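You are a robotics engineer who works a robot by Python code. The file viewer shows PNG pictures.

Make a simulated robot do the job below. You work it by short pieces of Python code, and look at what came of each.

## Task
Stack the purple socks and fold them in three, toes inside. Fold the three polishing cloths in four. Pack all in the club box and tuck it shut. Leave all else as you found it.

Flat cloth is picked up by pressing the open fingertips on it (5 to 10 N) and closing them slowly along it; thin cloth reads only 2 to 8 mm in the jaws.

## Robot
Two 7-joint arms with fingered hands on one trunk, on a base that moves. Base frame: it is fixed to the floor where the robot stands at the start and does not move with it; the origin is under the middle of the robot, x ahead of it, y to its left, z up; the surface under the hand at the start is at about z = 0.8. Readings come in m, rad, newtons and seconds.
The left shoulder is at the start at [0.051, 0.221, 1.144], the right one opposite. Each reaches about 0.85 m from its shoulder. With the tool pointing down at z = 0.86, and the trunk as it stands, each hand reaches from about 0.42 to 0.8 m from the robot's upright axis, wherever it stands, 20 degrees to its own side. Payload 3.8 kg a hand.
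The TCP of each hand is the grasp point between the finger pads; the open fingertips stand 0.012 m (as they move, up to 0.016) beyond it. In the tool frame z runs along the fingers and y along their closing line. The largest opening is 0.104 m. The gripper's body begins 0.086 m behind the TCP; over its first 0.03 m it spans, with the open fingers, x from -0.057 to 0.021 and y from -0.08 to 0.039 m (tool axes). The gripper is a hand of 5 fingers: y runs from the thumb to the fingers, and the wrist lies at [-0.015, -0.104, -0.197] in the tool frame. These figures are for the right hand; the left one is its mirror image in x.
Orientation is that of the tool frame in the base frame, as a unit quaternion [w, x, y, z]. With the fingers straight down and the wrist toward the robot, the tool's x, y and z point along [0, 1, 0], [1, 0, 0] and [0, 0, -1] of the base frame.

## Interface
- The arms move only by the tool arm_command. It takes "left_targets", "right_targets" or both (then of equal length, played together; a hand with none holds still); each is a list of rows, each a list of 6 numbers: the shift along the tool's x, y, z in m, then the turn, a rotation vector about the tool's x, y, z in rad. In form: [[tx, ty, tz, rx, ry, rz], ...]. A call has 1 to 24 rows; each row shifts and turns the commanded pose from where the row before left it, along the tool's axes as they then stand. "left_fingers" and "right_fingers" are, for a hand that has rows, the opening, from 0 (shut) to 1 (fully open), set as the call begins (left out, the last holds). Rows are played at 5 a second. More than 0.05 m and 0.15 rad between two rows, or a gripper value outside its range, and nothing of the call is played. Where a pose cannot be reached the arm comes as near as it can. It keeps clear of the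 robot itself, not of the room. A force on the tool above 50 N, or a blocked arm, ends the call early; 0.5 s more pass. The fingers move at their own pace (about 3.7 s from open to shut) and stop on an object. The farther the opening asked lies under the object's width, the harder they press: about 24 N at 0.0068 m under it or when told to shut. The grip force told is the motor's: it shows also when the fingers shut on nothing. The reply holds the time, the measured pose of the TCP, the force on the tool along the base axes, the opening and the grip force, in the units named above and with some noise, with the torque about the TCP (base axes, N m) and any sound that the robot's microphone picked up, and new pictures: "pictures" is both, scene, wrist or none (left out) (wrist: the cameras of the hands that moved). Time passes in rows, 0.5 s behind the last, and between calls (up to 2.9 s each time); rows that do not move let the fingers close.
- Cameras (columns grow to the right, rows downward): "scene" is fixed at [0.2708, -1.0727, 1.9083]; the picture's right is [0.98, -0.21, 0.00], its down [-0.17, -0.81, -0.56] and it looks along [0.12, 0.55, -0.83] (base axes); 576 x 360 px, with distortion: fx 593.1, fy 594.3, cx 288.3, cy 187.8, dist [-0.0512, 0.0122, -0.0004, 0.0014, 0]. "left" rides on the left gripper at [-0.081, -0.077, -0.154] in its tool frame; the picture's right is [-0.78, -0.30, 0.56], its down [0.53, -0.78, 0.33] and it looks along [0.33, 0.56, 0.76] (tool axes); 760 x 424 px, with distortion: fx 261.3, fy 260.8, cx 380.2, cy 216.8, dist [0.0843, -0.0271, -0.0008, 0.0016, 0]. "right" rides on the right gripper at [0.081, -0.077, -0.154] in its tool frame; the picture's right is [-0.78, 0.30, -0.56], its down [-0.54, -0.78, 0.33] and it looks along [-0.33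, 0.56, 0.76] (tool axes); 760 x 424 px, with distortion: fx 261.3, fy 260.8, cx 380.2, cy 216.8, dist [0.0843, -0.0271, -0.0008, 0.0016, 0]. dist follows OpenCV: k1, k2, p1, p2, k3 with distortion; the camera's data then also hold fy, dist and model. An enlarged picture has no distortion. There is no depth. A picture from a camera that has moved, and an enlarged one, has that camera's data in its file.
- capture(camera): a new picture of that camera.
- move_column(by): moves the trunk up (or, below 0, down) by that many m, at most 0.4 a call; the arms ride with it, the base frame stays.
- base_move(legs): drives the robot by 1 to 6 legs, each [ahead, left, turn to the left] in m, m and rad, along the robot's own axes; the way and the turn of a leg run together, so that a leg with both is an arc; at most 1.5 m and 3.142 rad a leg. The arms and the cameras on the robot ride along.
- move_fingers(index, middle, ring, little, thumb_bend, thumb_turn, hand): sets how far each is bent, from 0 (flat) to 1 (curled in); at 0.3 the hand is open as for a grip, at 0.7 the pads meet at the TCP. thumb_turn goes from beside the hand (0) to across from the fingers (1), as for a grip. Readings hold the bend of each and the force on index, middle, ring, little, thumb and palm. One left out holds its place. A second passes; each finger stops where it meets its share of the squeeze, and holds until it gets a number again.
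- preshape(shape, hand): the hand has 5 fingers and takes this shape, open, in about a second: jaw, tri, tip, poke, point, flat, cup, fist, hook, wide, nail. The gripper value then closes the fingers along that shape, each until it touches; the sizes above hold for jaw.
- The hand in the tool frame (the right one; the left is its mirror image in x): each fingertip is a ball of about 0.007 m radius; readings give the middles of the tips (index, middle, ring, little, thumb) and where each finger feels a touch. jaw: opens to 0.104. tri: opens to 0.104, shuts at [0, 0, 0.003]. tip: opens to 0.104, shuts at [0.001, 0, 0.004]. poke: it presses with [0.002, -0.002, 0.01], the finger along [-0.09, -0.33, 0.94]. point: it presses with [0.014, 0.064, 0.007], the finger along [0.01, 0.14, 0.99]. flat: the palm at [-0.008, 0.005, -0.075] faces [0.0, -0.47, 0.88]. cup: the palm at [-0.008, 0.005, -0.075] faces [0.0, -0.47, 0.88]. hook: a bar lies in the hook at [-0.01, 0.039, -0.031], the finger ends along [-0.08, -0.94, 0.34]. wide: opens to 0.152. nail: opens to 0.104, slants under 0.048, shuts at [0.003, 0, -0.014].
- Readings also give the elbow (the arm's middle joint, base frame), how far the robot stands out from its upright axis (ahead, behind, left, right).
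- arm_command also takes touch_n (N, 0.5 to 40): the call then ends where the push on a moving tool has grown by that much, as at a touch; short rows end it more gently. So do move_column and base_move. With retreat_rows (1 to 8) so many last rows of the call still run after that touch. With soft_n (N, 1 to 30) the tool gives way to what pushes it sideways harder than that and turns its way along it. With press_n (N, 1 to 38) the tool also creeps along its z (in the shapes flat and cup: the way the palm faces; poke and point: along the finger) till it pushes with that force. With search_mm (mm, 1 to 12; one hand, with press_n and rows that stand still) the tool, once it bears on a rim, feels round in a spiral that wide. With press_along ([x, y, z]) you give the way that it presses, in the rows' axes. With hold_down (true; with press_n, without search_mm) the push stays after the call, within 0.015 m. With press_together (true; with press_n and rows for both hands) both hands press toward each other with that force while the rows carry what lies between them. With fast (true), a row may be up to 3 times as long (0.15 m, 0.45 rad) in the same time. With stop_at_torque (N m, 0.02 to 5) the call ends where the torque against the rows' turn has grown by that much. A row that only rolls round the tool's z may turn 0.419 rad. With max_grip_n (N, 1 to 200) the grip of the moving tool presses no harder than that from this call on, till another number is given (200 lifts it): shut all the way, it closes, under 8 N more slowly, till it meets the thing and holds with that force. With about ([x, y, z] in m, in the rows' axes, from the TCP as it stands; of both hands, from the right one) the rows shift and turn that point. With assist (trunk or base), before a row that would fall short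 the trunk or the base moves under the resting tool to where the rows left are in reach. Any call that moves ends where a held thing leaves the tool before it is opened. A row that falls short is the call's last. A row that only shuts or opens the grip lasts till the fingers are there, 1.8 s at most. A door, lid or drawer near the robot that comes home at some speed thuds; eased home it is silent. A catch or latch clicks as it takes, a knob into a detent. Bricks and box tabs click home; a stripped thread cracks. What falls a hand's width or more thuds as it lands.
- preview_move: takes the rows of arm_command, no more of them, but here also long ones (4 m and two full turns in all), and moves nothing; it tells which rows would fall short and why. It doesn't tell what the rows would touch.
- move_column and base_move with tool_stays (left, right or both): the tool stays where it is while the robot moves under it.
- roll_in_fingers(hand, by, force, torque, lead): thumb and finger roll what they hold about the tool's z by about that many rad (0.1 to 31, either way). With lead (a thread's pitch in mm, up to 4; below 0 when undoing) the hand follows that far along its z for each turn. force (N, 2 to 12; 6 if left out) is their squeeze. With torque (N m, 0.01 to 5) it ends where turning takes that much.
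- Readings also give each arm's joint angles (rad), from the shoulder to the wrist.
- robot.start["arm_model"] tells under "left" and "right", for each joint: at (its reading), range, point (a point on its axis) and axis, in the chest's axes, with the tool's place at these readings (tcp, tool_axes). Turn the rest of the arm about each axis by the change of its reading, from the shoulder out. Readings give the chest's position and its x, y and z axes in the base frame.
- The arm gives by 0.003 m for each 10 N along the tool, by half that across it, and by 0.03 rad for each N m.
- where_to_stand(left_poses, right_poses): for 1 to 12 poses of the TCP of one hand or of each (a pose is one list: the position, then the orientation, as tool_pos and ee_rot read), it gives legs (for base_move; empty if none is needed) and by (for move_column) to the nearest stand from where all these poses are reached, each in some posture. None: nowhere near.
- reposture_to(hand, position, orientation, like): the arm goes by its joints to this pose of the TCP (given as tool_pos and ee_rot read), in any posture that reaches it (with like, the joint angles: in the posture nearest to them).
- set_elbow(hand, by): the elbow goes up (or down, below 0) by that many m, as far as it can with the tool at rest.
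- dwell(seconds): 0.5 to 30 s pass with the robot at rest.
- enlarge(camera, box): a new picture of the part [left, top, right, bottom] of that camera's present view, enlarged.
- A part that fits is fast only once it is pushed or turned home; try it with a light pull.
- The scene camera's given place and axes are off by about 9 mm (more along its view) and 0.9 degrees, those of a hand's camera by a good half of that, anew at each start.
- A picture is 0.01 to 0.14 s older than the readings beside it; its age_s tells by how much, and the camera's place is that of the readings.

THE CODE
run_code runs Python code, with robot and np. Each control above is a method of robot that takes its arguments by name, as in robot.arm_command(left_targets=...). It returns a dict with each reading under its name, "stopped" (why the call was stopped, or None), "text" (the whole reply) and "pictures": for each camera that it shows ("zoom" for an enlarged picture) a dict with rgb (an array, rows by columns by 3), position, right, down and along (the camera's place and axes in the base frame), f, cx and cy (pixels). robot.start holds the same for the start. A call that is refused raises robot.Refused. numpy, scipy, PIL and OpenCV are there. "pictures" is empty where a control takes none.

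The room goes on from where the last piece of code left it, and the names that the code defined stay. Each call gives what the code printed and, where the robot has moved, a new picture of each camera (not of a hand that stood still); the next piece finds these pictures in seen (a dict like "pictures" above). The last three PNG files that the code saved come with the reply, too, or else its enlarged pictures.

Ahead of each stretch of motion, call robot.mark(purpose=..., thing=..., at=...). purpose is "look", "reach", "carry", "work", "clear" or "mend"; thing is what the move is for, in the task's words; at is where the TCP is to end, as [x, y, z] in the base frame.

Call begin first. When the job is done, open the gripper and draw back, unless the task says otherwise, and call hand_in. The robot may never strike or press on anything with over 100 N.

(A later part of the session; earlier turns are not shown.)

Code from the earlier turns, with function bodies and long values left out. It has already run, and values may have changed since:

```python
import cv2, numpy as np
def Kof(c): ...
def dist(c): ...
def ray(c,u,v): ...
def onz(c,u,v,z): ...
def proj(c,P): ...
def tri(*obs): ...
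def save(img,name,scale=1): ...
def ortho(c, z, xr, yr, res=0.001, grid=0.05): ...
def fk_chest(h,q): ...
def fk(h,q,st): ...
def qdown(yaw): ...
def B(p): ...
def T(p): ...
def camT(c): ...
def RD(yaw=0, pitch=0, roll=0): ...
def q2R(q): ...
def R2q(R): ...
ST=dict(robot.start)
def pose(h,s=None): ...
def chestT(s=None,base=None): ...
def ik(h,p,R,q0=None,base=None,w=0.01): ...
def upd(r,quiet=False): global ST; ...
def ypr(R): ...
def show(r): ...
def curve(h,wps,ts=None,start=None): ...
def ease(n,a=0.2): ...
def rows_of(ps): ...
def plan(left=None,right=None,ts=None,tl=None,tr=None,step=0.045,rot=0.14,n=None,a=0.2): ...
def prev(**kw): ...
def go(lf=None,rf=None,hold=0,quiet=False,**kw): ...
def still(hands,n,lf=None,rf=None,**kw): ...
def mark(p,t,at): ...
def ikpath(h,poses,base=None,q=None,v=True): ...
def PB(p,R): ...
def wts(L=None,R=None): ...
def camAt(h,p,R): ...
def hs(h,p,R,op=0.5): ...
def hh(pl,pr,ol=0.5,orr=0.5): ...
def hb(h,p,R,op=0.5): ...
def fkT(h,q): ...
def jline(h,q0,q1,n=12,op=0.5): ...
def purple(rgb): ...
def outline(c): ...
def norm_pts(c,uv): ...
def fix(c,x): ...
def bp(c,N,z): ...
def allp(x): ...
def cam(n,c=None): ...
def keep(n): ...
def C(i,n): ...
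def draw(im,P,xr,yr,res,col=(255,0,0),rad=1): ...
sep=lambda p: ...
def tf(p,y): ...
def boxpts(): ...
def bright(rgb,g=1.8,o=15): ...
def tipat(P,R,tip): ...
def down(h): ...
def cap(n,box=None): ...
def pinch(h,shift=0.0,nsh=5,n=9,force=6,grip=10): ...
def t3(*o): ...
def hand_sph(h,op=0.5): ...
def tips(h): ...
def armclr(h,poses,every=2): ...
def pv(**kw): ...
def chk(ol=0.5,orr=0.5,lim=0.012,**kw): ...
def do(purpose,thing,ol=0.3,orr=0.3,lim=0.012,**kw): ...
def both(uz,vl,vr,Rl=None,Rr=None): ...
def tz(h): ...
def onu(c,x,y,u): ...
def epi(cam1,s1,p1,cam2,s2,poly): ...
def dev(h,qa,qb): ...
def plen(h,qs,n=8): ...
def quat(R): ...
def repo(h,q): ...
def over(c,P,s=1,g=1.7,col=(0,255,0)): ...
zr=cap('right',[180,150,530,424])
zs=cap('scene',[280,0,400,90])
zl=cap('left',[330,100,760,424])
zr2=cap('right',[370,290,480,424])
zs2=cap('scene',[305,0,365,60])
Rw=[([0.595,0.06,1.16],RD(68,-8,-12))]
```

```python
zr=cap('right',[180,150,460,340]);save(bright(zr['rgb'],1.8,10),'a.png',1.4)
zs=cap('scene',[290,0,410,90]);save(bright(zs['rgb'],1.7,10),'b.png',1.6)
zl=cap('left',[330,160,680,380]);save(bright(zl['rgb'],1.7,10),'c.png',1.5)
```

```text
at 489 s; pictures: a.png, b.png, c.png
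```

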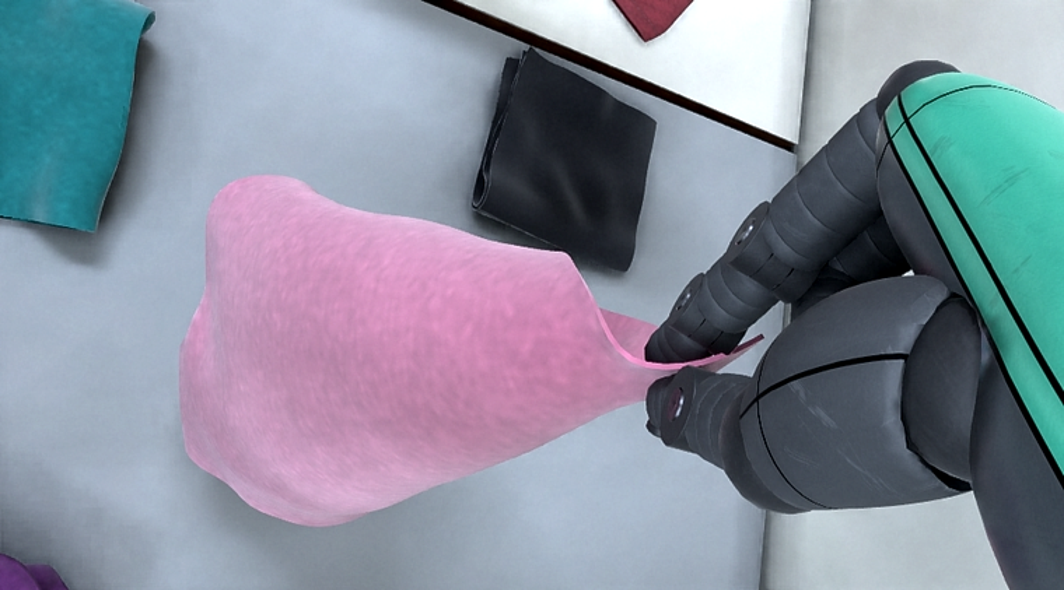

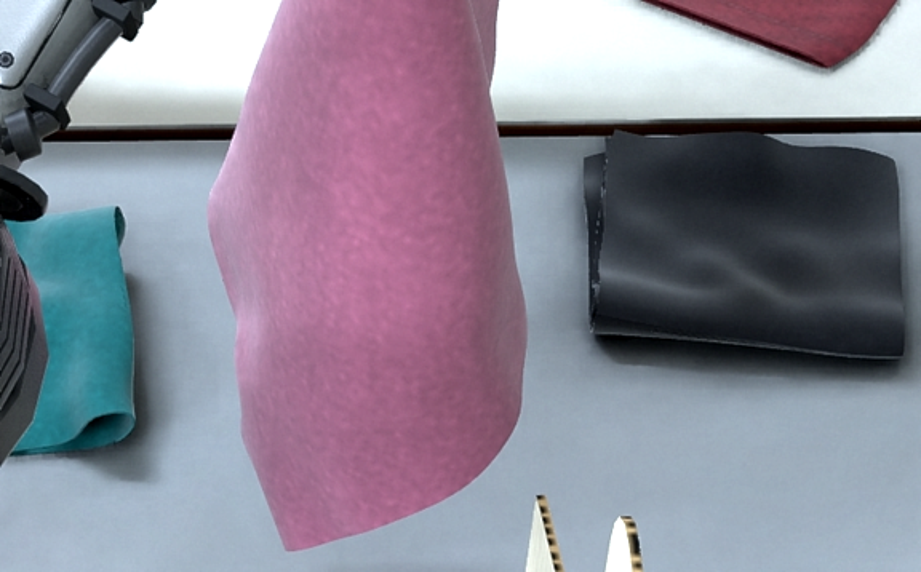

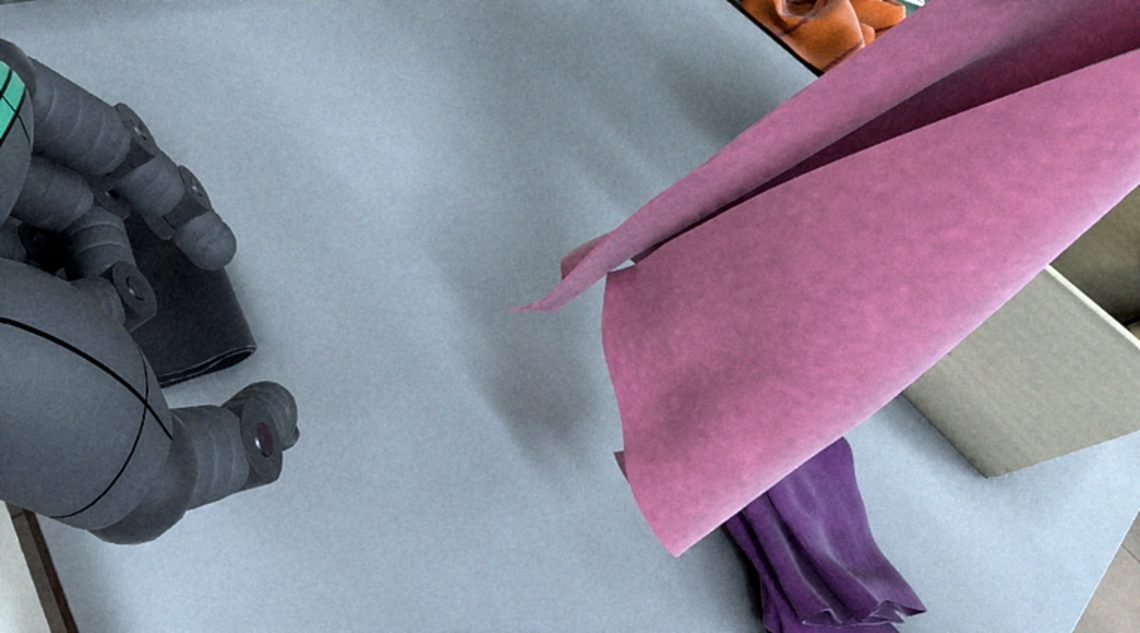

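```python
pr_,_=pose('right')
for q in [(508,312),(550,310),(562,275),(610,235),(700,165),(800,90),(607,273)]:
    o,d=ray(zl,q[0]/1.5,q[1]/1.5)
    print(q,[((o+d*(zz-o[2])/d[2]).round(3),round(float(np.linalg.norm(o+d*(zz-o[2])/d[2]-pr_)),3)) for zz in(0.92,0.935,0.95,1.0)])
o,d=ray(zl,508/1.5,312/1.5);P=[o+d*(zz-o[2])/d[2] for zz in(0.92,0.935,0.95)]
print(proj(zr,P)*1.4,proj(zs,P)*1.6,o)
zlA=zl
```

```text
(508, 312) [(array([0.626, 0.101, 0.92 ]), 0.245), (array([0.623, 0.116, 0.935]), 0.234), (array([0.62 , 0.131, 0.95 ]), 0.223), (array([0.61 , 0.181, 1.   ]), 0.201)]
(550, 310) [(array([0.619, 0.08 , 0.92 ]), 0.242), (array([0.616, 0.096, 0.935]), 0.229), (array([0.614, 0.112, 0.95 ]), 0.217), (array([0.605, 0.167, 1.   ]), 0.192)]
(562, 275) [(array([0.63 , 0.059, 0.92 ]), 0.243), (array([0.627, 0.077, 0.935]), 0.228), (array([0.624, 0.094, 0.95 ]), 0.215), (array([0.613, 0.152, 1.   ]), 0.185)]
(610, 235) [(array([0.637, 0.013, 0.92 ]), 0.248), (array([0.634, 0.033, 0.935]), 0.23), (array([0.63 , 0.053, 0.95 ]), 0.213), (array([0.618, 0.121, 1.   ]), 0.173)]
(700, 165) [(array([ 0.652, -0.092,  0.92 ]), 0.29), (array([ 0.648, -0.066,  0.935]), 0.263), (array([ 0.643, -0.039,  0.95 ]), 0.237), (array([0.628, 0.049, 1.   ]), 0.164)]
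(800, 90) [(array([ 0.673, -0.251,  0.92 ]), 0.401), (array([ 0.667, -0.215,  0.935]), 0.363), (array([ 0.662, -0.179,  0.95 ]), 0.325), (array([ 0.642, -0.059,  1.   ]), 0.205)]
(607, 273) [(array([0.622, 0.034, 0.92 ]), 0.243), (array([0.619, 0.053, 0.935]), 0.226), (array([0.616, 0.072, 0.95 ]), 0.211), (array([0.607, 0.135, 1.   ]), 0.177)]
[[441.1665 280.9214]
 [454.3859 247.2703]
 [468.2645 211.9408]] [[467.8664 232.5544]
 [460.7765 175.0815]
 [453.6451 117.2724]] [0.5761 0.3513 1.1706]
at 489 s; pictures: none, as the robot has not moved
```

```python
Rg=RD(8,0,-52)
r=do('reach','pink polishing cloth',0.32,0.05,left=[([0.625,0.19,0.965],RD(2,0,-52)),([0.618,0.145,0.948],Rg)],step=0.025)
zl=cap('left',[330,190,530,330]);save(bright(zl['rgb'],1.8,10),'c.png',1.5)
zs=cap('scene',[300,0,400,80]);save(bright(zs['rgb'],1.7,10),'b.png',1.6)
print(tips('left'),ST['left_joint angles'])
```

```text
hand-hand 0.118 | box L 0.314 R 0.242 | min z L 0.924 R 1.147 | arm {'left': (0.446, array([ 0.1 ,  0.44,  0.24,  2.09,  1.03, -1.19,  0.62]))}
8 rows: every row is in reach
t 491.2 stopped: None
  left [0.617  0.1449 0.9489] [  7.9  -0.1 -52. ] F [ 0.4 -0.6 -0.5] w 0.035 g 0.0 ff [0.0, 0.0, 0.0, 0.0, 0.0, 0.0]
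  right [0.5952 0.0606 1.16  ] [ 67.7  -8.2 -11.9] F [ 0.3  0.6 -0.2] w 0.0 g 16.1 ff [0.1, 0.1, 0.1, 0.0, 0.0, 0.1]
  > left joints allow a turn about the tool's z of: [3.316, -2.443]
[[0.6408 0.1446 0.9457]
 [0.5938 0.139  0.9469]] [0.091, 0.483, 0.23, 2.089, 1.056, -1.159, 0.646]
at 491 s; pictures: scene, left, c.png, b.png
```

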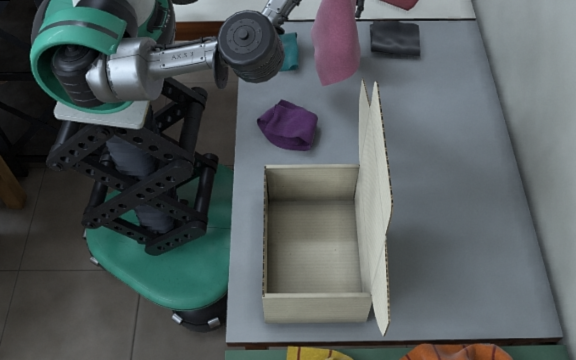

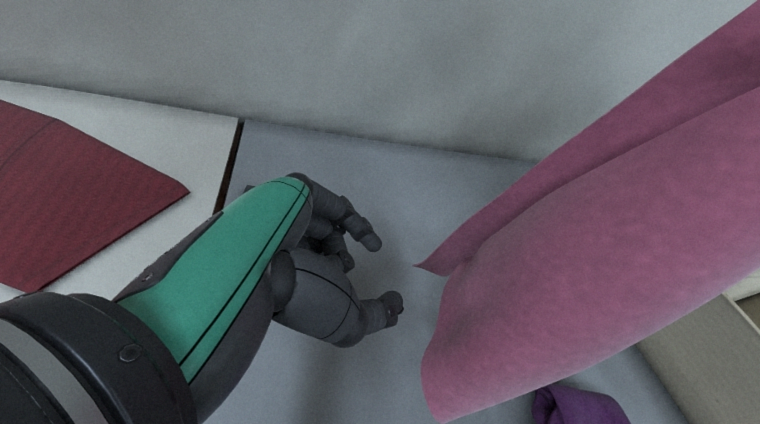

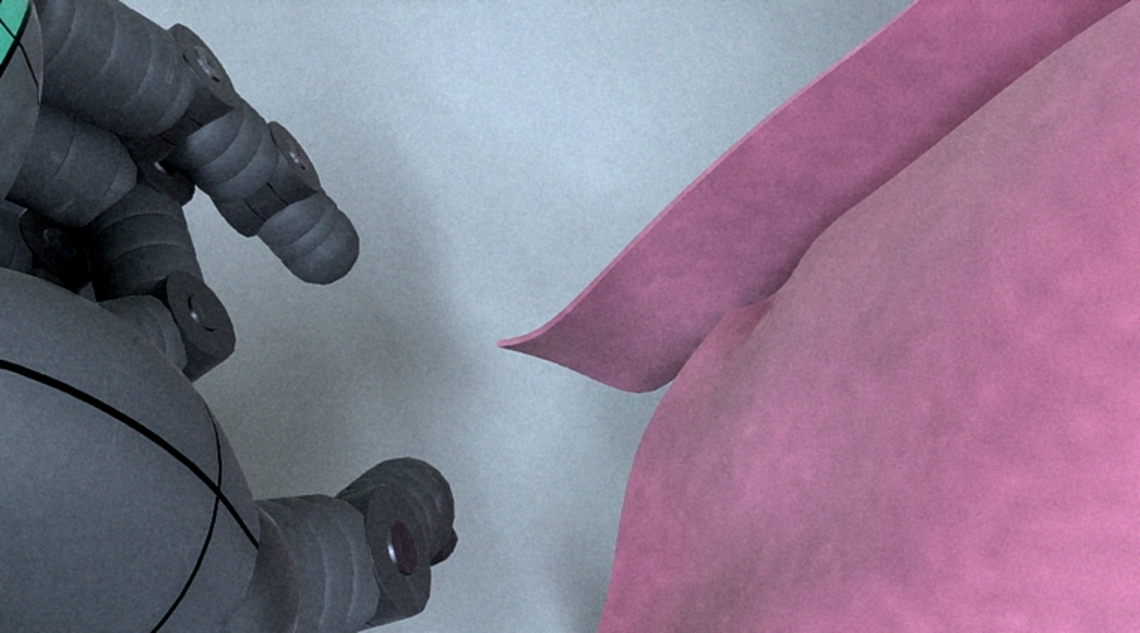

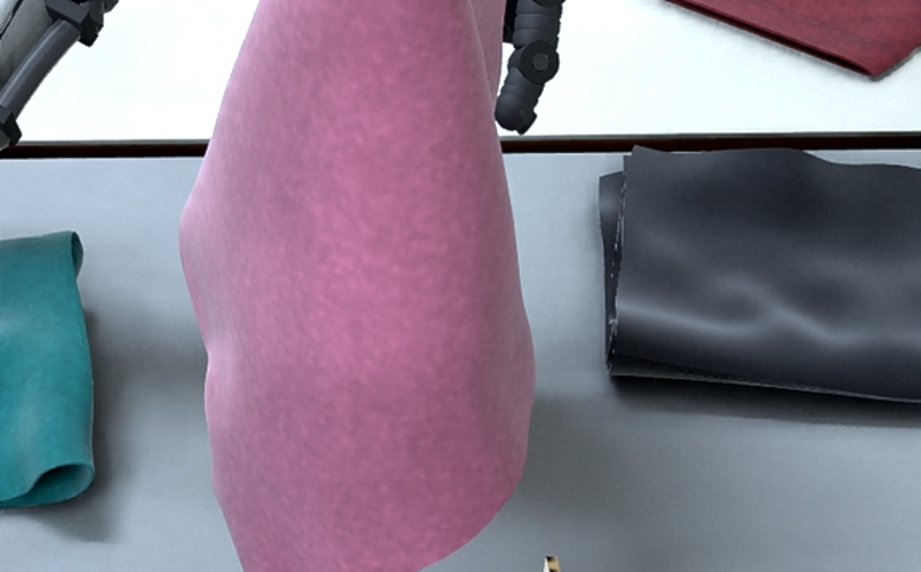

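```python
print('FR',t3((zlA,1.5,508,312),(zl,1.5,498,344)))
se=[(498,344),(535,332),(570,305),(640,237),(720,160),(820,78),(915,0)]
for p in [(540,300),(570,272),(610,235),(660,195),(700,165)]: print(p,epi(zlA,1.5,p,zl,1.5,se))
be=[(498,344),(550,362),(600,382),(640,392),(675,378)]
for p in [(530,311),(550,310),(580,294),(607,273)]: print(p,epi(zlA,1.5,p,zl,1.5,be))
print('NL?',t3((zlA,1.5,607,273),(zl,1.5,730,312)))
o,d=ray(zl,498/1.5,344/1.5);print([(o+d*(zz-o[2])/d[2]).round(3) for zz in(0.925,0.935,0.945)])
print(proj(zl,tips('left'))*1.5)
```

```text
FR (array([0.6264, 0.1041, 0.9257]), [0.0024, 0.0024])
(540, 300) (array([0.6194, 0.1084, 0.9455]), [0.0, 0.0], array([520., 337.]))
(570, 272) (array([0.621 , 0.101 , 0.9599]), [0.0001, 0.0001], array([591., 285.]))
(610, 235) (array([0.6223, 0.0963, 0.9818]), [0.0001, 0.0001], array([676., 202.]))
(660, 195) (array([0.622 , 0.0918, 1.0054]), [0.0, 0.0], array([785., 107.]))
(700, 165) (array([0.6212, 0.0885, 1.022 ]), [0.0001, 0.0001], array([877.,  31.]))
(530, 311) (array([0.6188, 0.112 , 0.9421]), [0.0011, 0.0011], array([498., 344.]))
(550, 310) (array([0.6126, 0.1184, 0.9556]), [0.0001, 0.0001], array([498., 344.]))
(580, 294) (array([0.6167, 0.0733, 0.9332]), [0.0, 0.0], array([670., 380.]))
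(607, 273) (array([0.6116, 0.0833, 0.9544]), [0.0051, 0.0051], array([675., 378.]))
NL? (array([0.6171, 0.0737, 0.9539]), [0.0021, 0.0021])
[array([0.629, 0.102, 0.925]), array([0.624, 0.107, 0.935]), array([0.618, 0.113, 0.945])]
[[298.4679 228.1956]
 [380.4167 488.7124]]
at 491 s; pictures: none, as the robot has not moved
```

```python
Rg=RD(-6,0,-52)
r=do('reach','pink polishing cloth',0.22,0.05,left=[([0.621,0.12,0.949],RD(-2,0,-52)),([0.621,0.096,0.949],Rg)],n=5,lf=0.2)
zl=cap('left',[330,190,530,330]);save(bright(zl['rgb'],1.8,10),'c.png',1.3)
print(tips('left'))
```

```text
hand-hand 0.088 | box L 0.267 R 0.242 | min z L 0.925 R 1.147 | arm {'left': (0.414, array([ 0.26,  0.49,  0.09,  1.95,  1.19, -1.23,  0.49]))}
5 rows: every row is in reach
t 492.6 stopped: None
  left [0.6209 0.0954 0.9492] [ -6.   -0.3 -52. ] F [ 0.  -0.5 -0.6] w 0.0174 g 0.0 ff [0.1, 0.1, 0.0, 0.0, 0.0, 0.1]
  right [0.5952 0.0605 1.16  ] [ 67.7  -8.2 -11.9] F [ 0.2  0.5 -0.2] w 0.0 g 15.8 ff [0.0, 0.0, 0.1, 0.0, 0.0, 0.0]
  > left joints allow a turn about the tool's z of: [2.967, -2.793]
[[0.635  0.0904 0.9478]
 [0.6034 0.095  0.9469]]
at 493 s; pictures: scene, left, c.png
```

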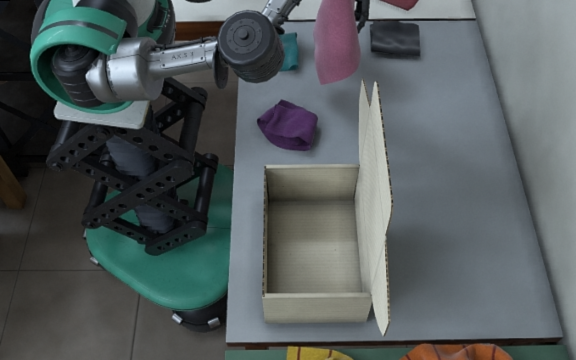

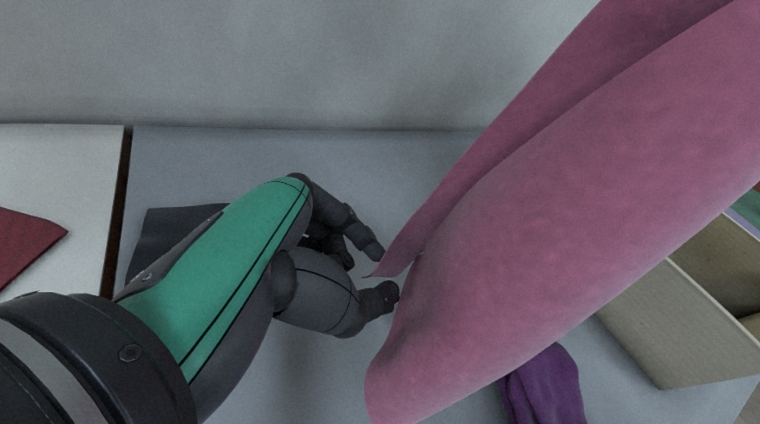

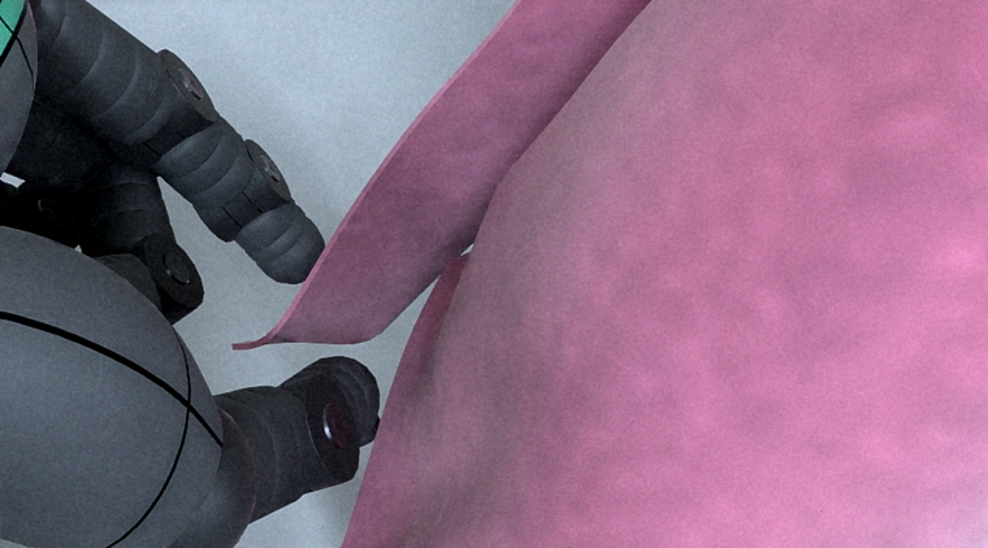

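```python
r=still(['left'],2,lf=0,max_grip_n=16)
zl=cap('left',[330,190,530,330]);save(bright(zl['rgb'],1.8,10),'c.png',1.3)
Lw=[([0.60,0.17,0.975],RD(-4,0,-42)),([0.575,0.225,1.03],RD(-2,0,-28)),([0.55,0.245,1.068],RD(0,0,-15))]
Rw=[([0.58,0.05,1.135],RD(100,-8,-30)),([0.565,0.042,1.10],RD(132,-6,-44)),([0.55,0.04,1.068],RD(160,-2,-50))]
ikpath('left',Lw);ikpath('right',Rw)
kw=dict(left=Lw,right=Rw,ts=[0.36,0.7,1],step=0.02,rot=0.12)
print(chk(0.05,0.05,0.012,**kw),pv(**kw))
RW,PS=plan(**kw);print([round(float(np.linalg.norm(a[0]-b[0])),3) for a,b in zip(PS['left'],PS['right'])])
```

```text
t 496.2 stopped: None
  left [0.6209 0.0958 0.9493] [ -5.9  -0.3 -52. ] F [-0.1 -0.3 -0.4] w 0.0 g 16.2 ff [0.0, 0.0, 0.0, 0.1, 0.1, 0.0]
  right [0.5952 0.0605 1.16  ] [ 67.7  -8.2 -11.9] F [ 0.2  0.5 -0.2] w 0.0 g 15.9 ff [0.0, 0.0, 0.0, 0.0, 0.0, 0.1]
  > left joints allow a turn about the tool's z of: [2.967, -2.793]
left [0.6   0.17  0.975] [ -4.  -0. -42.] err 0.0000 0.000 [ 0.2   0.64  0.25  2.05  1.22 -1.36  0.5 ] elb [0.23 0.36 0.94] wr [0.51 0.32 1.11]
left [0.575 0.225 1.03 ] [ -2.  -0. -28.] err 0.0000 0.000 [ 0.24  0.82  0.36  2.15  1.22 -1.55  0.56] elb [0.23 0.4  0.98] wr [0.47 0.33 1.2 ]
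left [0.55  0.245 1.068] [  0.  -0. -15.] err 0.0000 0.000 [ 0.31  0.99  0.37  2.25  1.2  -1.69  0.63] elb [0.24 0.43 1.03] wr [0.45 0.31 1.25]
right [0.58  0.05  1.135] [100.  -8. -30.] err 0.0000 0.000 [ 1.7   0.23 -1.13  1.64  1.44 -1.34 -0.64] elb [ 0.41 -0.32  1.18] wr [ 0.51 -0.04  1.33]
right [0.565 0.042 1.1  ] [132.  -6. -44.] err 0.0000 0.000 [ 1.41  0.37 -0.99  1.76  1.64 -1.23 -1.41] elb [ 0.39 -0.36  1.11] wr [ 0.53 -0.11  1.26]
right [0.55  0.04  1.068] [160.  -2. -50.] err 0.0000 0.000 [ 1.26  0.28 -0.88  1.53  1.93 -1.48 -2.04] elb [ 0.39 -0.34  1.07] wr [ 0.6  -0.13  1.21]
hand-hand 0.087 | box L 0.267 R 0.050 | min z L 0.925 R 1.057 | arm {'left': (0.414, array([ 0.3 ,  1.  ,  0.37,  2.25,  1.21, -1.68,  0.64])), 'right': (0.081, array([ 1.28,  0.3 , -0.91,  1.53,  1.96, -1.46, -2.05]))}
21 rows: every row is in reach
True True
[0.215, 0.215, 0.214, 0.213, 0.211, 0.208, 0.205, 0.203, 0.201, 0.199, 0.197, 0.196, 0.195, 0.196, 0.196, 0.197, 0.199, 0.201, 0.203, 0.204, 0.205, 0.205]
at 496 s; pictures: scene, left, c.png
```

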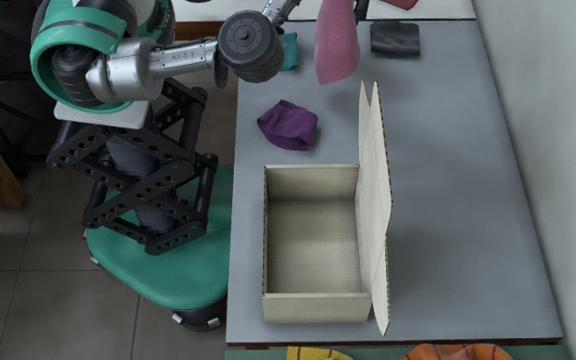

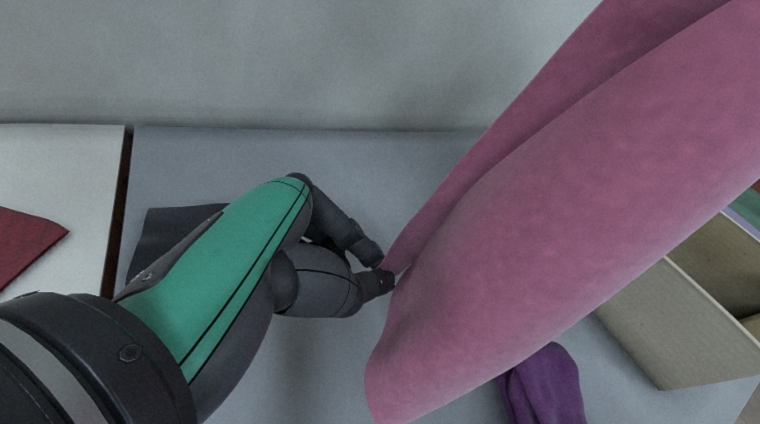

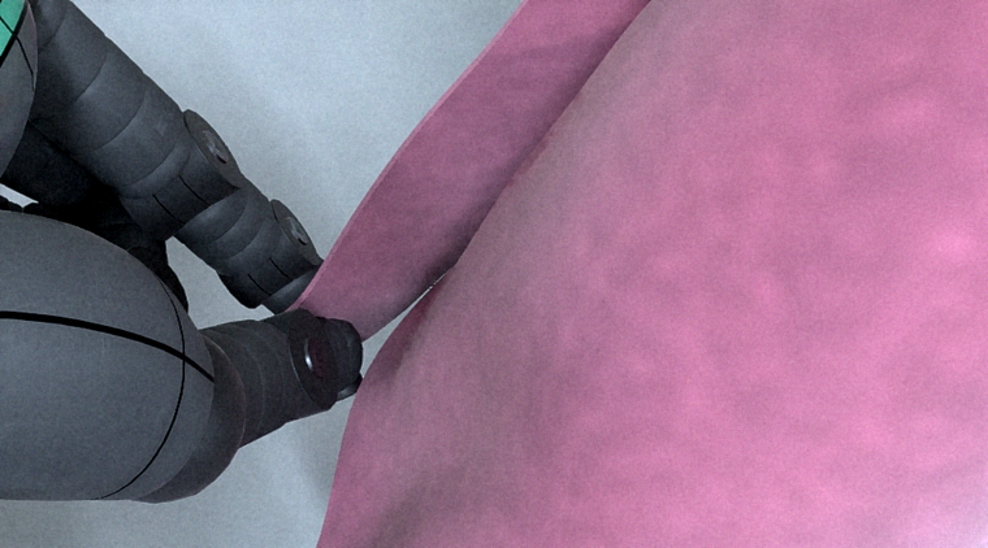

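```python
Lw=[([0.605,0.175,0.995],RD(-4,0,-42)),([0.585,0.228,1.05],RD(-2,0,-28)),([0.56,0.25,1.075],RD(0,0,-15))]
Rw=[([0.585,0.05,1.15],RD(100,-8,-30)),([0.572,0.042,1.115],RD(132,-6,-44)),([0.56,0.04,1.075],RD(160,-2,-50))]
kw=dict(left=Lw,right=Rw,ts=[0.36,0.7,1],step=0.02,rot=0.12)
r=do('work','pink polishing cloth',0.05,0.05,**kw)
print(ST['left_joint angles'],ST['right_joint angles'])
```

```text
hand-hand 0.087 | box L 0.267 R 0.049 | min z L 0.925 R 1.064 | arm {'left': (0.414, array([ 0.37,  1.01,  0.33,  2.21,  1.21, -1.69,  0.62])), 'right': (0.077, array([ 1.3 ,  0.27, -0.89,  1.48,  1.95, -1.49, -2.06]))}
21 rows: every row is in reach
t 500.9 stopped: None
  left [0.5598 0.2507 1.074 ] [  0.1   0.4 -15.3] F [-0.1 -0.5 -0.5] w 0.0 g 16.0 ff [0.1, 0.0, 0.1, 0.1, 0.1, 0.0]
  right [0.5605 0.0389 1.0748] [160.3  -2.2 -49.9] F [-0.1  1.4 -0.6] w 0.0 g 16.1 ff [0.0, 0.0, 0.1, 0.0, 0.0, 0.1]
  > left joints allow a turn about the tool's z of: [2.269, -0.873]
  > right joints allow a turn about the tool's z of: [1.571, -1.396]
[0.337, 1.009, 0.351, 2.21, 1.215, -1.67, 0.621] [1.312, 0.283, -0.916, 1.473, 1.972, -1.478, -2.072]
at 501 s; pictures: scene, right, left
```

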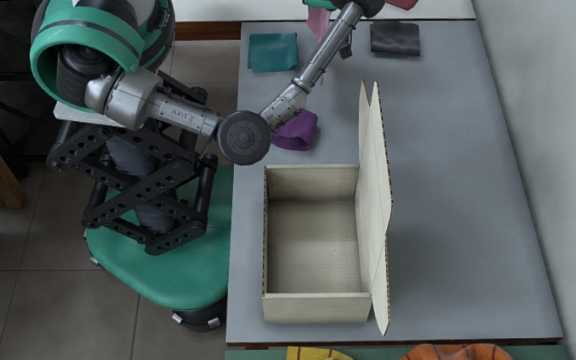

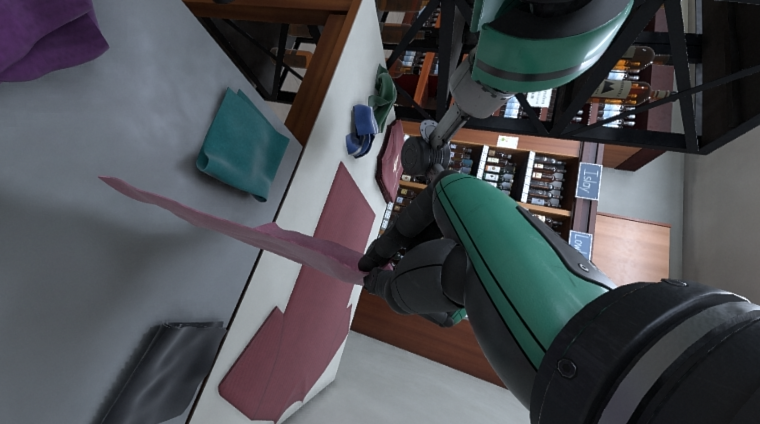

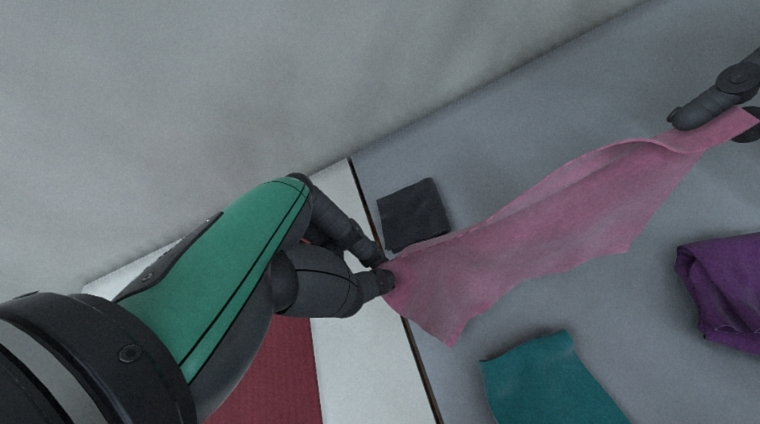

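```python
zl=cap('left',[360,90,760,370]);save(bright(zl['rgb'],1.8,10),'c.png',1.5)
zr=cap('right',[80,140,420,330]);save(bright(zr['rgb'],2.2,10),'a.png',1.5)
zs=cap('scene',[280,0,360,60]);save(bright(zs['rgb'],1.7,10),'b.png',1.3)
```

```text
at 502 s; pictures: c.png, a.png, b.png
```

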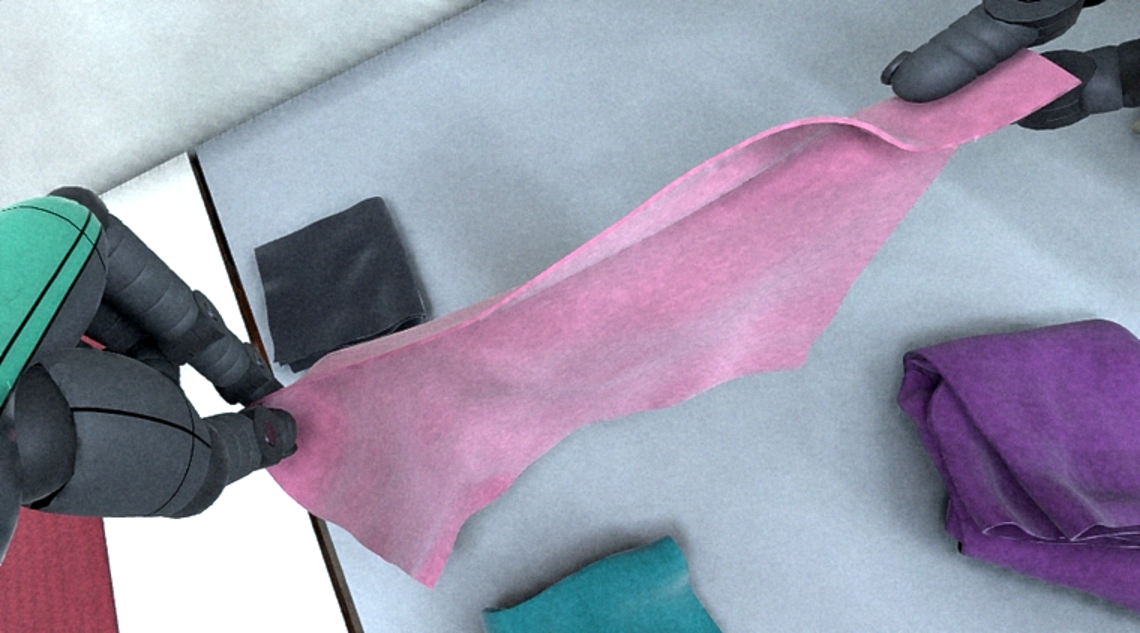

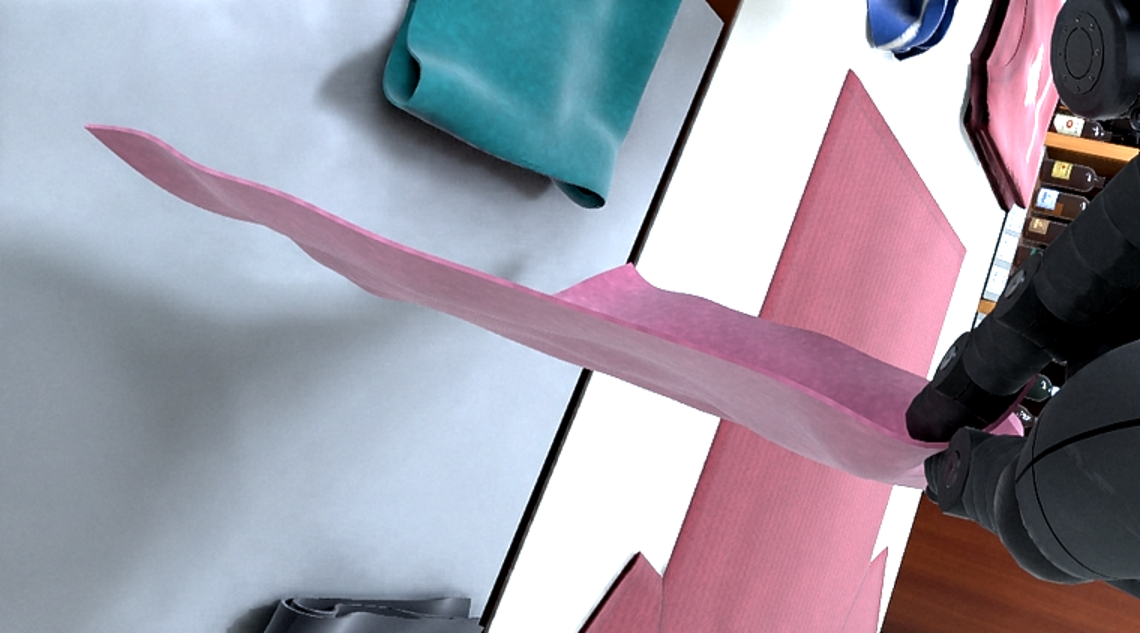

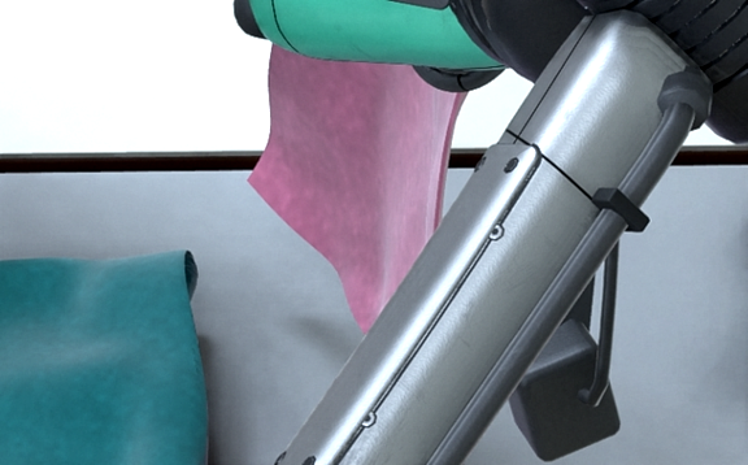

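```python
print('LR',t3((zl,1.5,802,370),(zr,1.5,85,126)))
print('LL',t3((zl,1.5,432,588),(zr,1.5,631,264)),t3((zl,1.5,432,588),(zs,1.3,248,180)))
be=[(85,126),(150,180),(215,215),(270,228),(320,260),(380,297)]
for p in [(740,378),(665,407),(580,428),(520,475)]: print(p,epi(zl,1.5,p,zr,1.5,be))
pr_,Rr0=pose('right')
print('corner R',[ (lambda o,d:(o+d*(zz-o[2])/d[2]).round(3))(*ray(zl,1032/1.5,48/1.5)) for zz in (1.08,1.09)],[ (lambda o,d:(o+d*(zz-o[2])/d[2]).round(3))(*ray(zl,1082/1.5,80/1.5)) for zz in (1.08,1.09,1.1)])
print(tips('right'),proj(zl,tips('right'))*1.5)
```

```text
LR (array([0.5475, 0.0014, 0.8458]), [0.0018, 0.0018])
LL (array([0.5133, 0.2399, 0.8315]), [0.0004, 0.0004]) (array([0.5137, 0.2392, 0.8427]), [0.0009, 0.0009])
(740, 378) (array([0.5557, 0.0257, 0.837 ]), [0.0, 0.0], array([150., 180.]))
(665, 407) (array([0.5575, 0.0684, 0.8325]), [0.0, 0.0], array([280., 234.]))
(580, 428) (array([0.5661, 0.1158, 0.8268]), [0.0001, 0.0001], array([377., 295.]))
(520, 475) (array([0.5637, 0.1558, 0.7718]), [0.0, 0.0], array([359., 284.]))
corner R [array([0.557, 0.027, 1.08 ]), array([0.552, 0.038, 1.09 ])] [array([0.543, 0.028, 1.08 ]), array([0.54 , 0.039, 1.09 ]), array([0.536, 0.05 , 1.1  ])]
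[[0.5599 0.0395 1.0695]
 [0.5681 0.0418 1.0771]] [[944.3005  94.0472]
 [923.8456  59.7225]]
at 502 s; pictures: none, as the robot has not moved
```

```python
UZ=[(0.548,1.052),(0.553,1.036),(0.583,1.018),(0.626,0.980),(0.673,0.930),(0.686,0.905),(0.652,0.892)]
yr=[156,153,149,143,136,134,140];pr2=[-2,-2,-3,-5,-10,-18,-30];pl2=[0,0,0,2,6,14,28]
Lw=[([u,0.263,z+0.003],RD(0,p,-15)) for (u,z),p in zip(UZ,pl2)]
Rw=[([u,0.053,z-0.006],RD(y,p,-48)) for (u,z),p,y in zip(UZ,pr2,yr)]
ikpath('right',Rw);ikpath('left',Lw[-3:])
d=np.r_[np.hypot(0.56-UZ[0][0],1.075-UZ[0][1]),np.linalg.norm(np.diff(np.array(UZ),axis=0),axis=1)];ts=np.cumsum(d)/d.sum()
kw=dict(left=Lw,right=Rw,ts=list(ts),step=0.0155,rot=0.12)
print(chk(0.05,0.05,0.012,**kw),pv(**kw))
```

```text
right [0.548 0.053 1.046] [156.  -2. -48.] err 0.0000 0.000 [ 1.26  0.3  -0.96  1.57  1.9  -1.38 -1.98] elb [ 0.39 -0.34  1.07] wr [ 0.58 -0.11  1.19]
right [0.553 0.053 1.03 ] [153.  -2. -48.] err 0.0000 0.000 [ 1.23  0.32 -0.98  1.59  1.86 -1.32 -1.96] elb [ 0.38 -0.35  1.06] wr [ 0.58 -0.11  1.18]
right [0.583 0.053 1.012] [149.  -3. -48.] err 0.0000 0.000 [ 1.23  0.3  -0.99  1.52  1.81 -1.28 -1.98] elb [ 0.38 -0.34  1.06] wr [ 0.6  -0.11  1.16]
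right [0.626 0.053 0.974] [143.  -5. -48.] err 0.0000 0.000 [ 1.21  0.27 -1.03  1.39  1.73 -1.2  -2.03] elb [ 0.38 -0.33  1.05] wr [ 0.62 -0.11  1.13]
right [0.673 0.053 0.924] [136. -10. -48.] err 0.0000 0.000 [ 1.2   0.2  -1.09  1.24  1.61 -1.07 -2.06] elb [ 0.39 -0.31  1.05] wr [ 0.63 -0.1   1.08]
right [0.686 0.053 0.899] [134. -18. -48.] err 0.0000 0.000 [ 1.21  0.19 -1.17  1.23  1.48 -1.   -2.03] elb [ 0.39 -0.31  1.05] wr [ 0.63 -0.08  1.07]
right [0.652 0.053 0.886] [140. -30. -48.] err 0.0000 0.000 [ 1.21  0.26 -1.27  1.45  1.3  -0.99 -1.97] elb [ 0.38 -0.33  1.04] wr [ 0.58 -0.06  1.06]
left [0.673 0.263 0.933] [  0.   6. -15.] err 0.0000 0.000 [ 0.33  0.83  0.05  1.86  0.91 -1.22  0.36] elb [0.25 0.39 0.99] wr [0.55 0.33 1.11]
left [0.686 0.263 0.908] [  0.  14. -15.] err 0.0000 0.000 [ 0.21  0.77  0.08  1.87  0.84 -1.01  0.3 ] elb [0.23 0.38 0.97] wr [0.54 0.33 1.06]
left [0.652 0.263 0.895] [ -0.  28. -15.] err 0.0000 0.000 [-0.12  0.64  0.26  2.04  0.78 -0.7   0.17] elb [0.15 0.37 0.94] wr [0.47 0.33 1.01]
hand-hand 0.147 | box L 0.379 R 0.028 | min z L 0.880 R 0.871 | arm {'left': (0.471, array([-0.11,  0.63,  0.26,  2.04,  0.78, -0.71,  0.16])), 'right': (0.011, array([ 1.21,  0.26, -1.27,  1.45,  1.3 , -0.99, -1.97]))}
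25 rows: every row is in reach
False True
at 502 s; pictures: scene
```

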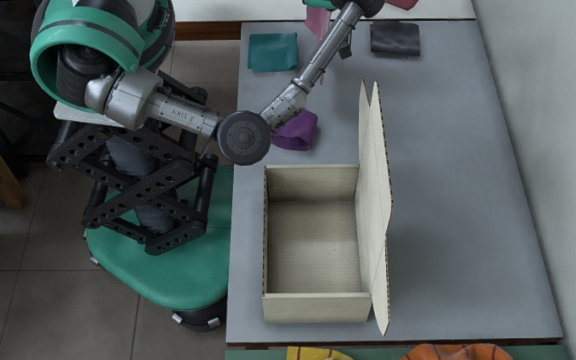

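```python
yr=[155,151,146,140,133,131,140];pr2=[-2,-4,-11,-20,-28,-32,-38];pl2=[0,0,2,6,12,18,28]
Lw=[([u,0.264,z+0.003],RD(0,p,-15)) for (u,z),p in zip(UZ,pl2)]
Rw=[([u,0.054,z-0.006],RD(y,p,-48)) for (u,z),p,y in zip(UZ,pr2,yr)]
kw=dict(left=Lw,right=Rw,ts=list(ts),step=0.0162,rot=0.12)
r=do('work','pink polishing cloth',0.05,0.05,lim=0.022,**kw)
print(ST['left_joint angles'],ST['right_joint angles'])
zl=cap('left',[330,90,760,424]);save(bright(zl['rgb'],1.8,10),'c.png',1.5)
zr=cap('right',[60,100,460,380]);save(bright(zr['rgb'],2.2,10),'a.png',1.5)
zs=cap('scene',[280,0,400,100]);save(bright(zs['rgb'],1.7,10),'b.png',1.6)
```

```text
hand-hand 0.138 | box L 0.381 R 0.048 | min z L 0.880 R 0.870 | arm {'left': (0.473, array([-0.11,  0.62,  0.27,  2.03,  0.79, -0.71,  0.14])), 'right': (0.059, array([ 1.24,  0.26, -1.34,  1.5 ,  1.15, -0.99, -1.88]))}
23 rows: every row is in reach
t 507.0 stopped: None
  left [0.6511 0.2641 0.8952] [ -0.2  28.  -14.8] F [-0.1 -1.1 -0.6] w 0.0 g 15.5 ff [0.1, 0.0, 0.0, 0.0, 0.1, 0.1]
  right [0.6519 0.0544 0.886 ] [139.7 -38.3 -48. ] F [ 0.2  1.3 -0.2] w 0.0 g 15.7 ff [0.0, 0.0, 0.0, 0.0, 0.0, 0.0]
  > left joints allow a turn about the tool's z of: [3.316, -4.363]
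  > right joints allow a turn about the tool's z of: [2.094, -2.967]
[-0.12, 0.639, 0.267, 2.04, 0.789, -0.705, 0.161] [1.258, 0.257, -1.354, 1.506, 1.147, -0.981, -1.862]
at 508 s; pictures: scene, right, left, c.png, a.png, b.png
```

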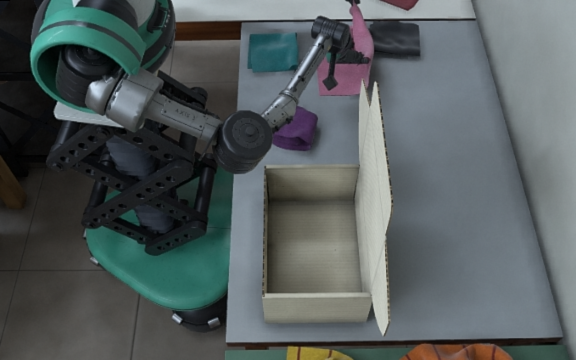

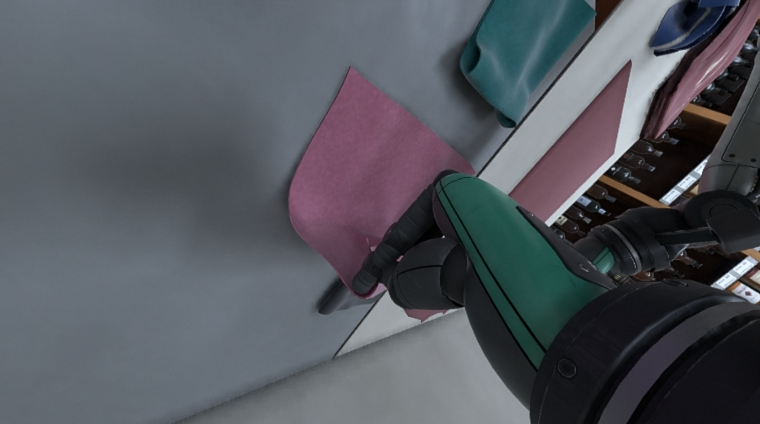

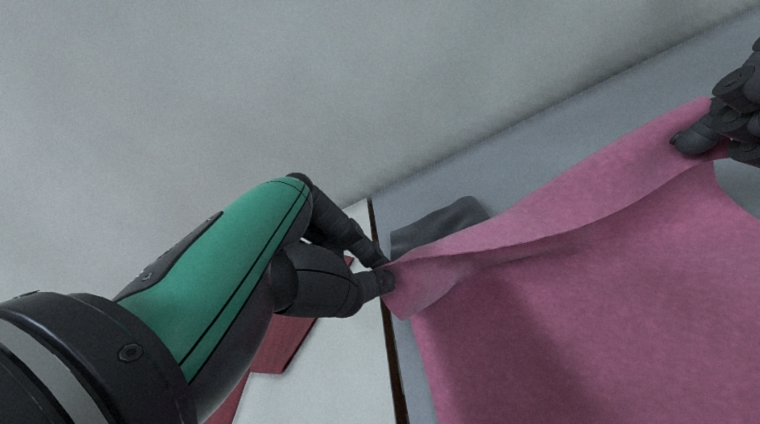

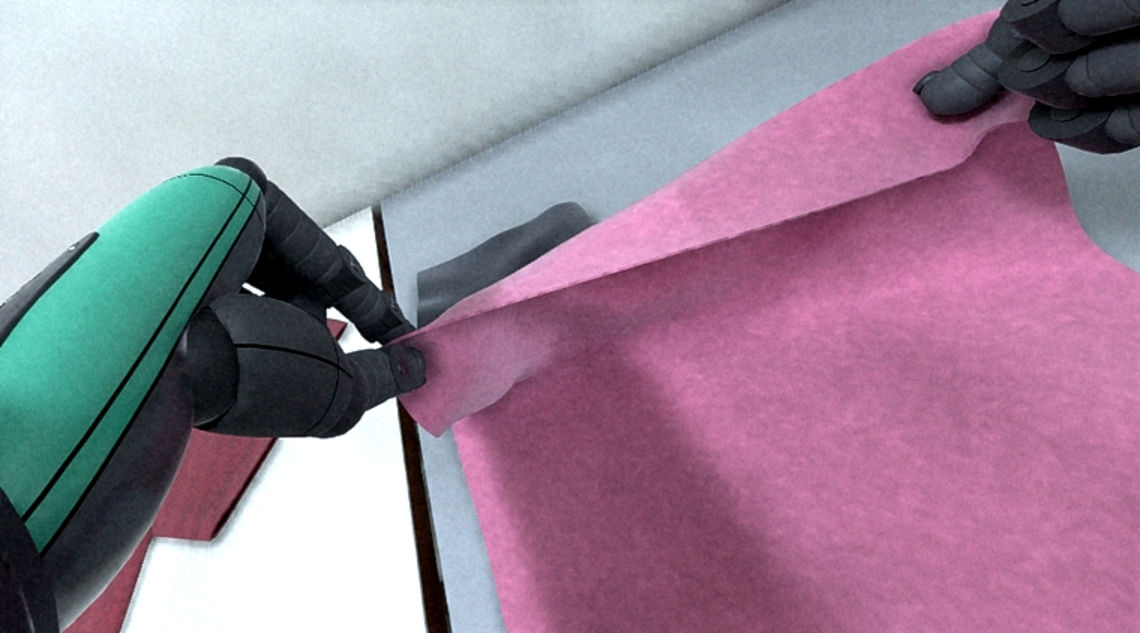

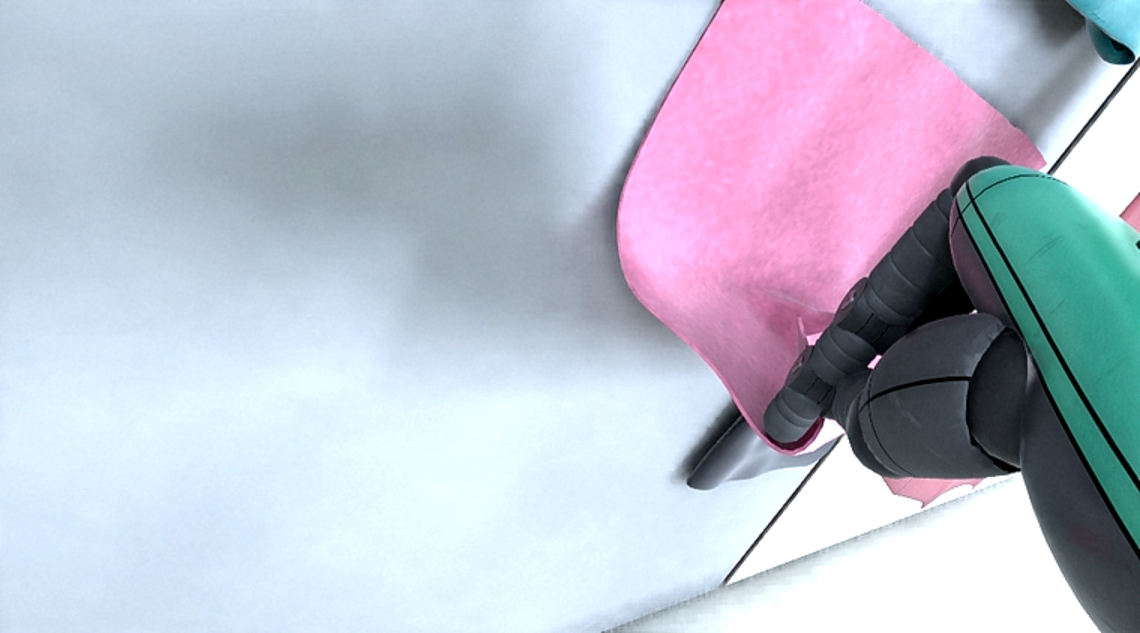

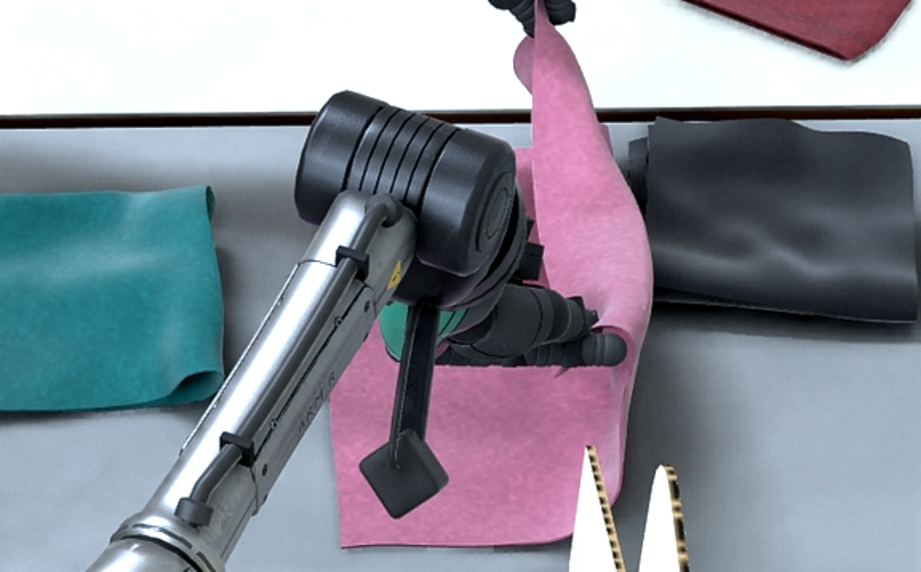

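```python
print([l for l in r['text'].split('\n') if l.startswith('right_')])
cr=cap('right')
print('LR',onz(zs,341/1.6,547/1.6,0.802),onz(cr,350,67,0.802))
print('right edge',[onz(zs,x/1.6,y/1.6,0.802) for x,y in[(450,545),(560,540)]])
print('lower edge',onz(zs,332/1.6,400/1.6,0.802),onz(zr,940/1.5,62/1.5,0.802),'LL',onz(zr,1045/1.5,163/1.5,0.802))
print('left edge',onz(zs,520/1.6,150/1.6,0.802),onz(zl,505/1.5,630/1.5,0.802),onz(zl,460/1.5,450/1.5,0.802))
z8=cap('right',[320,210,440,320]);save(bright(z8['rgb'],2.0,10),'a.png',1.5)
z9=cap('left',[640,60,760,200]);save(bright(z9['rgb'],2.0,10),'c.png',1.5)
z10=cap('scene',[340,35,385,80]);save(bright(z10['rgb'],2.0,10),'b.png',1.6)
```

```text
['right_tool_pos: [0.6498, -0.0756, 0.886]', 'right_ee_rot: [0.461, -0.409, 0.771, -0.157]', 'right_force: [0.4, 1.2, -0.2]', 'right_moment: [-0.05, 0.04, -0.07]', 'right_grip_width: 0.0', 'right_grasp_force: 15.7', 'right_shape: tip', 'right_bend: [0.74, 1.0, 1.0, 1.0, 0.7, 1.0]', 'right_finger forces: [0.0, 0.0, 0.0, 0.0, 0.0, 0.0]', 'right_fingertips: [[0.0048, -0.0095, -0.0015], [-0.0084, -0.0021, -0.0589], [-0.0256, -0.0044, -0.0659], [-0.0372, -0.006, -0.0702], [-0.0094, 0.0016, -0.0016]]', 'right_joint angles: [1.258, 0.257, -1.354, 1.506, 1.147, -0.981, -1.862]', 'right_elbow: [0.3149, -0.397, 1.054]']
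LR [0.5498 0.0187 0.802 ] [0.5499 0.0113 0.802 ]
right edge [array([0.5976, 0.0193, 0.802 ]), array([0.646 , 0.0218, 0.802 ])]
lower edge [0.5487 0.108  0.802 ] [0.5467 0.1154 0.802 ] LL [0.5519 0.2559 0.802 ]
left edge [0.6442 0.2734 0.802 ] [0.5929 0.2705 0.802 ] [0.6697 0.2701 0.802 ]
at 508 s; pictures: a.png, c.png, b.png
```

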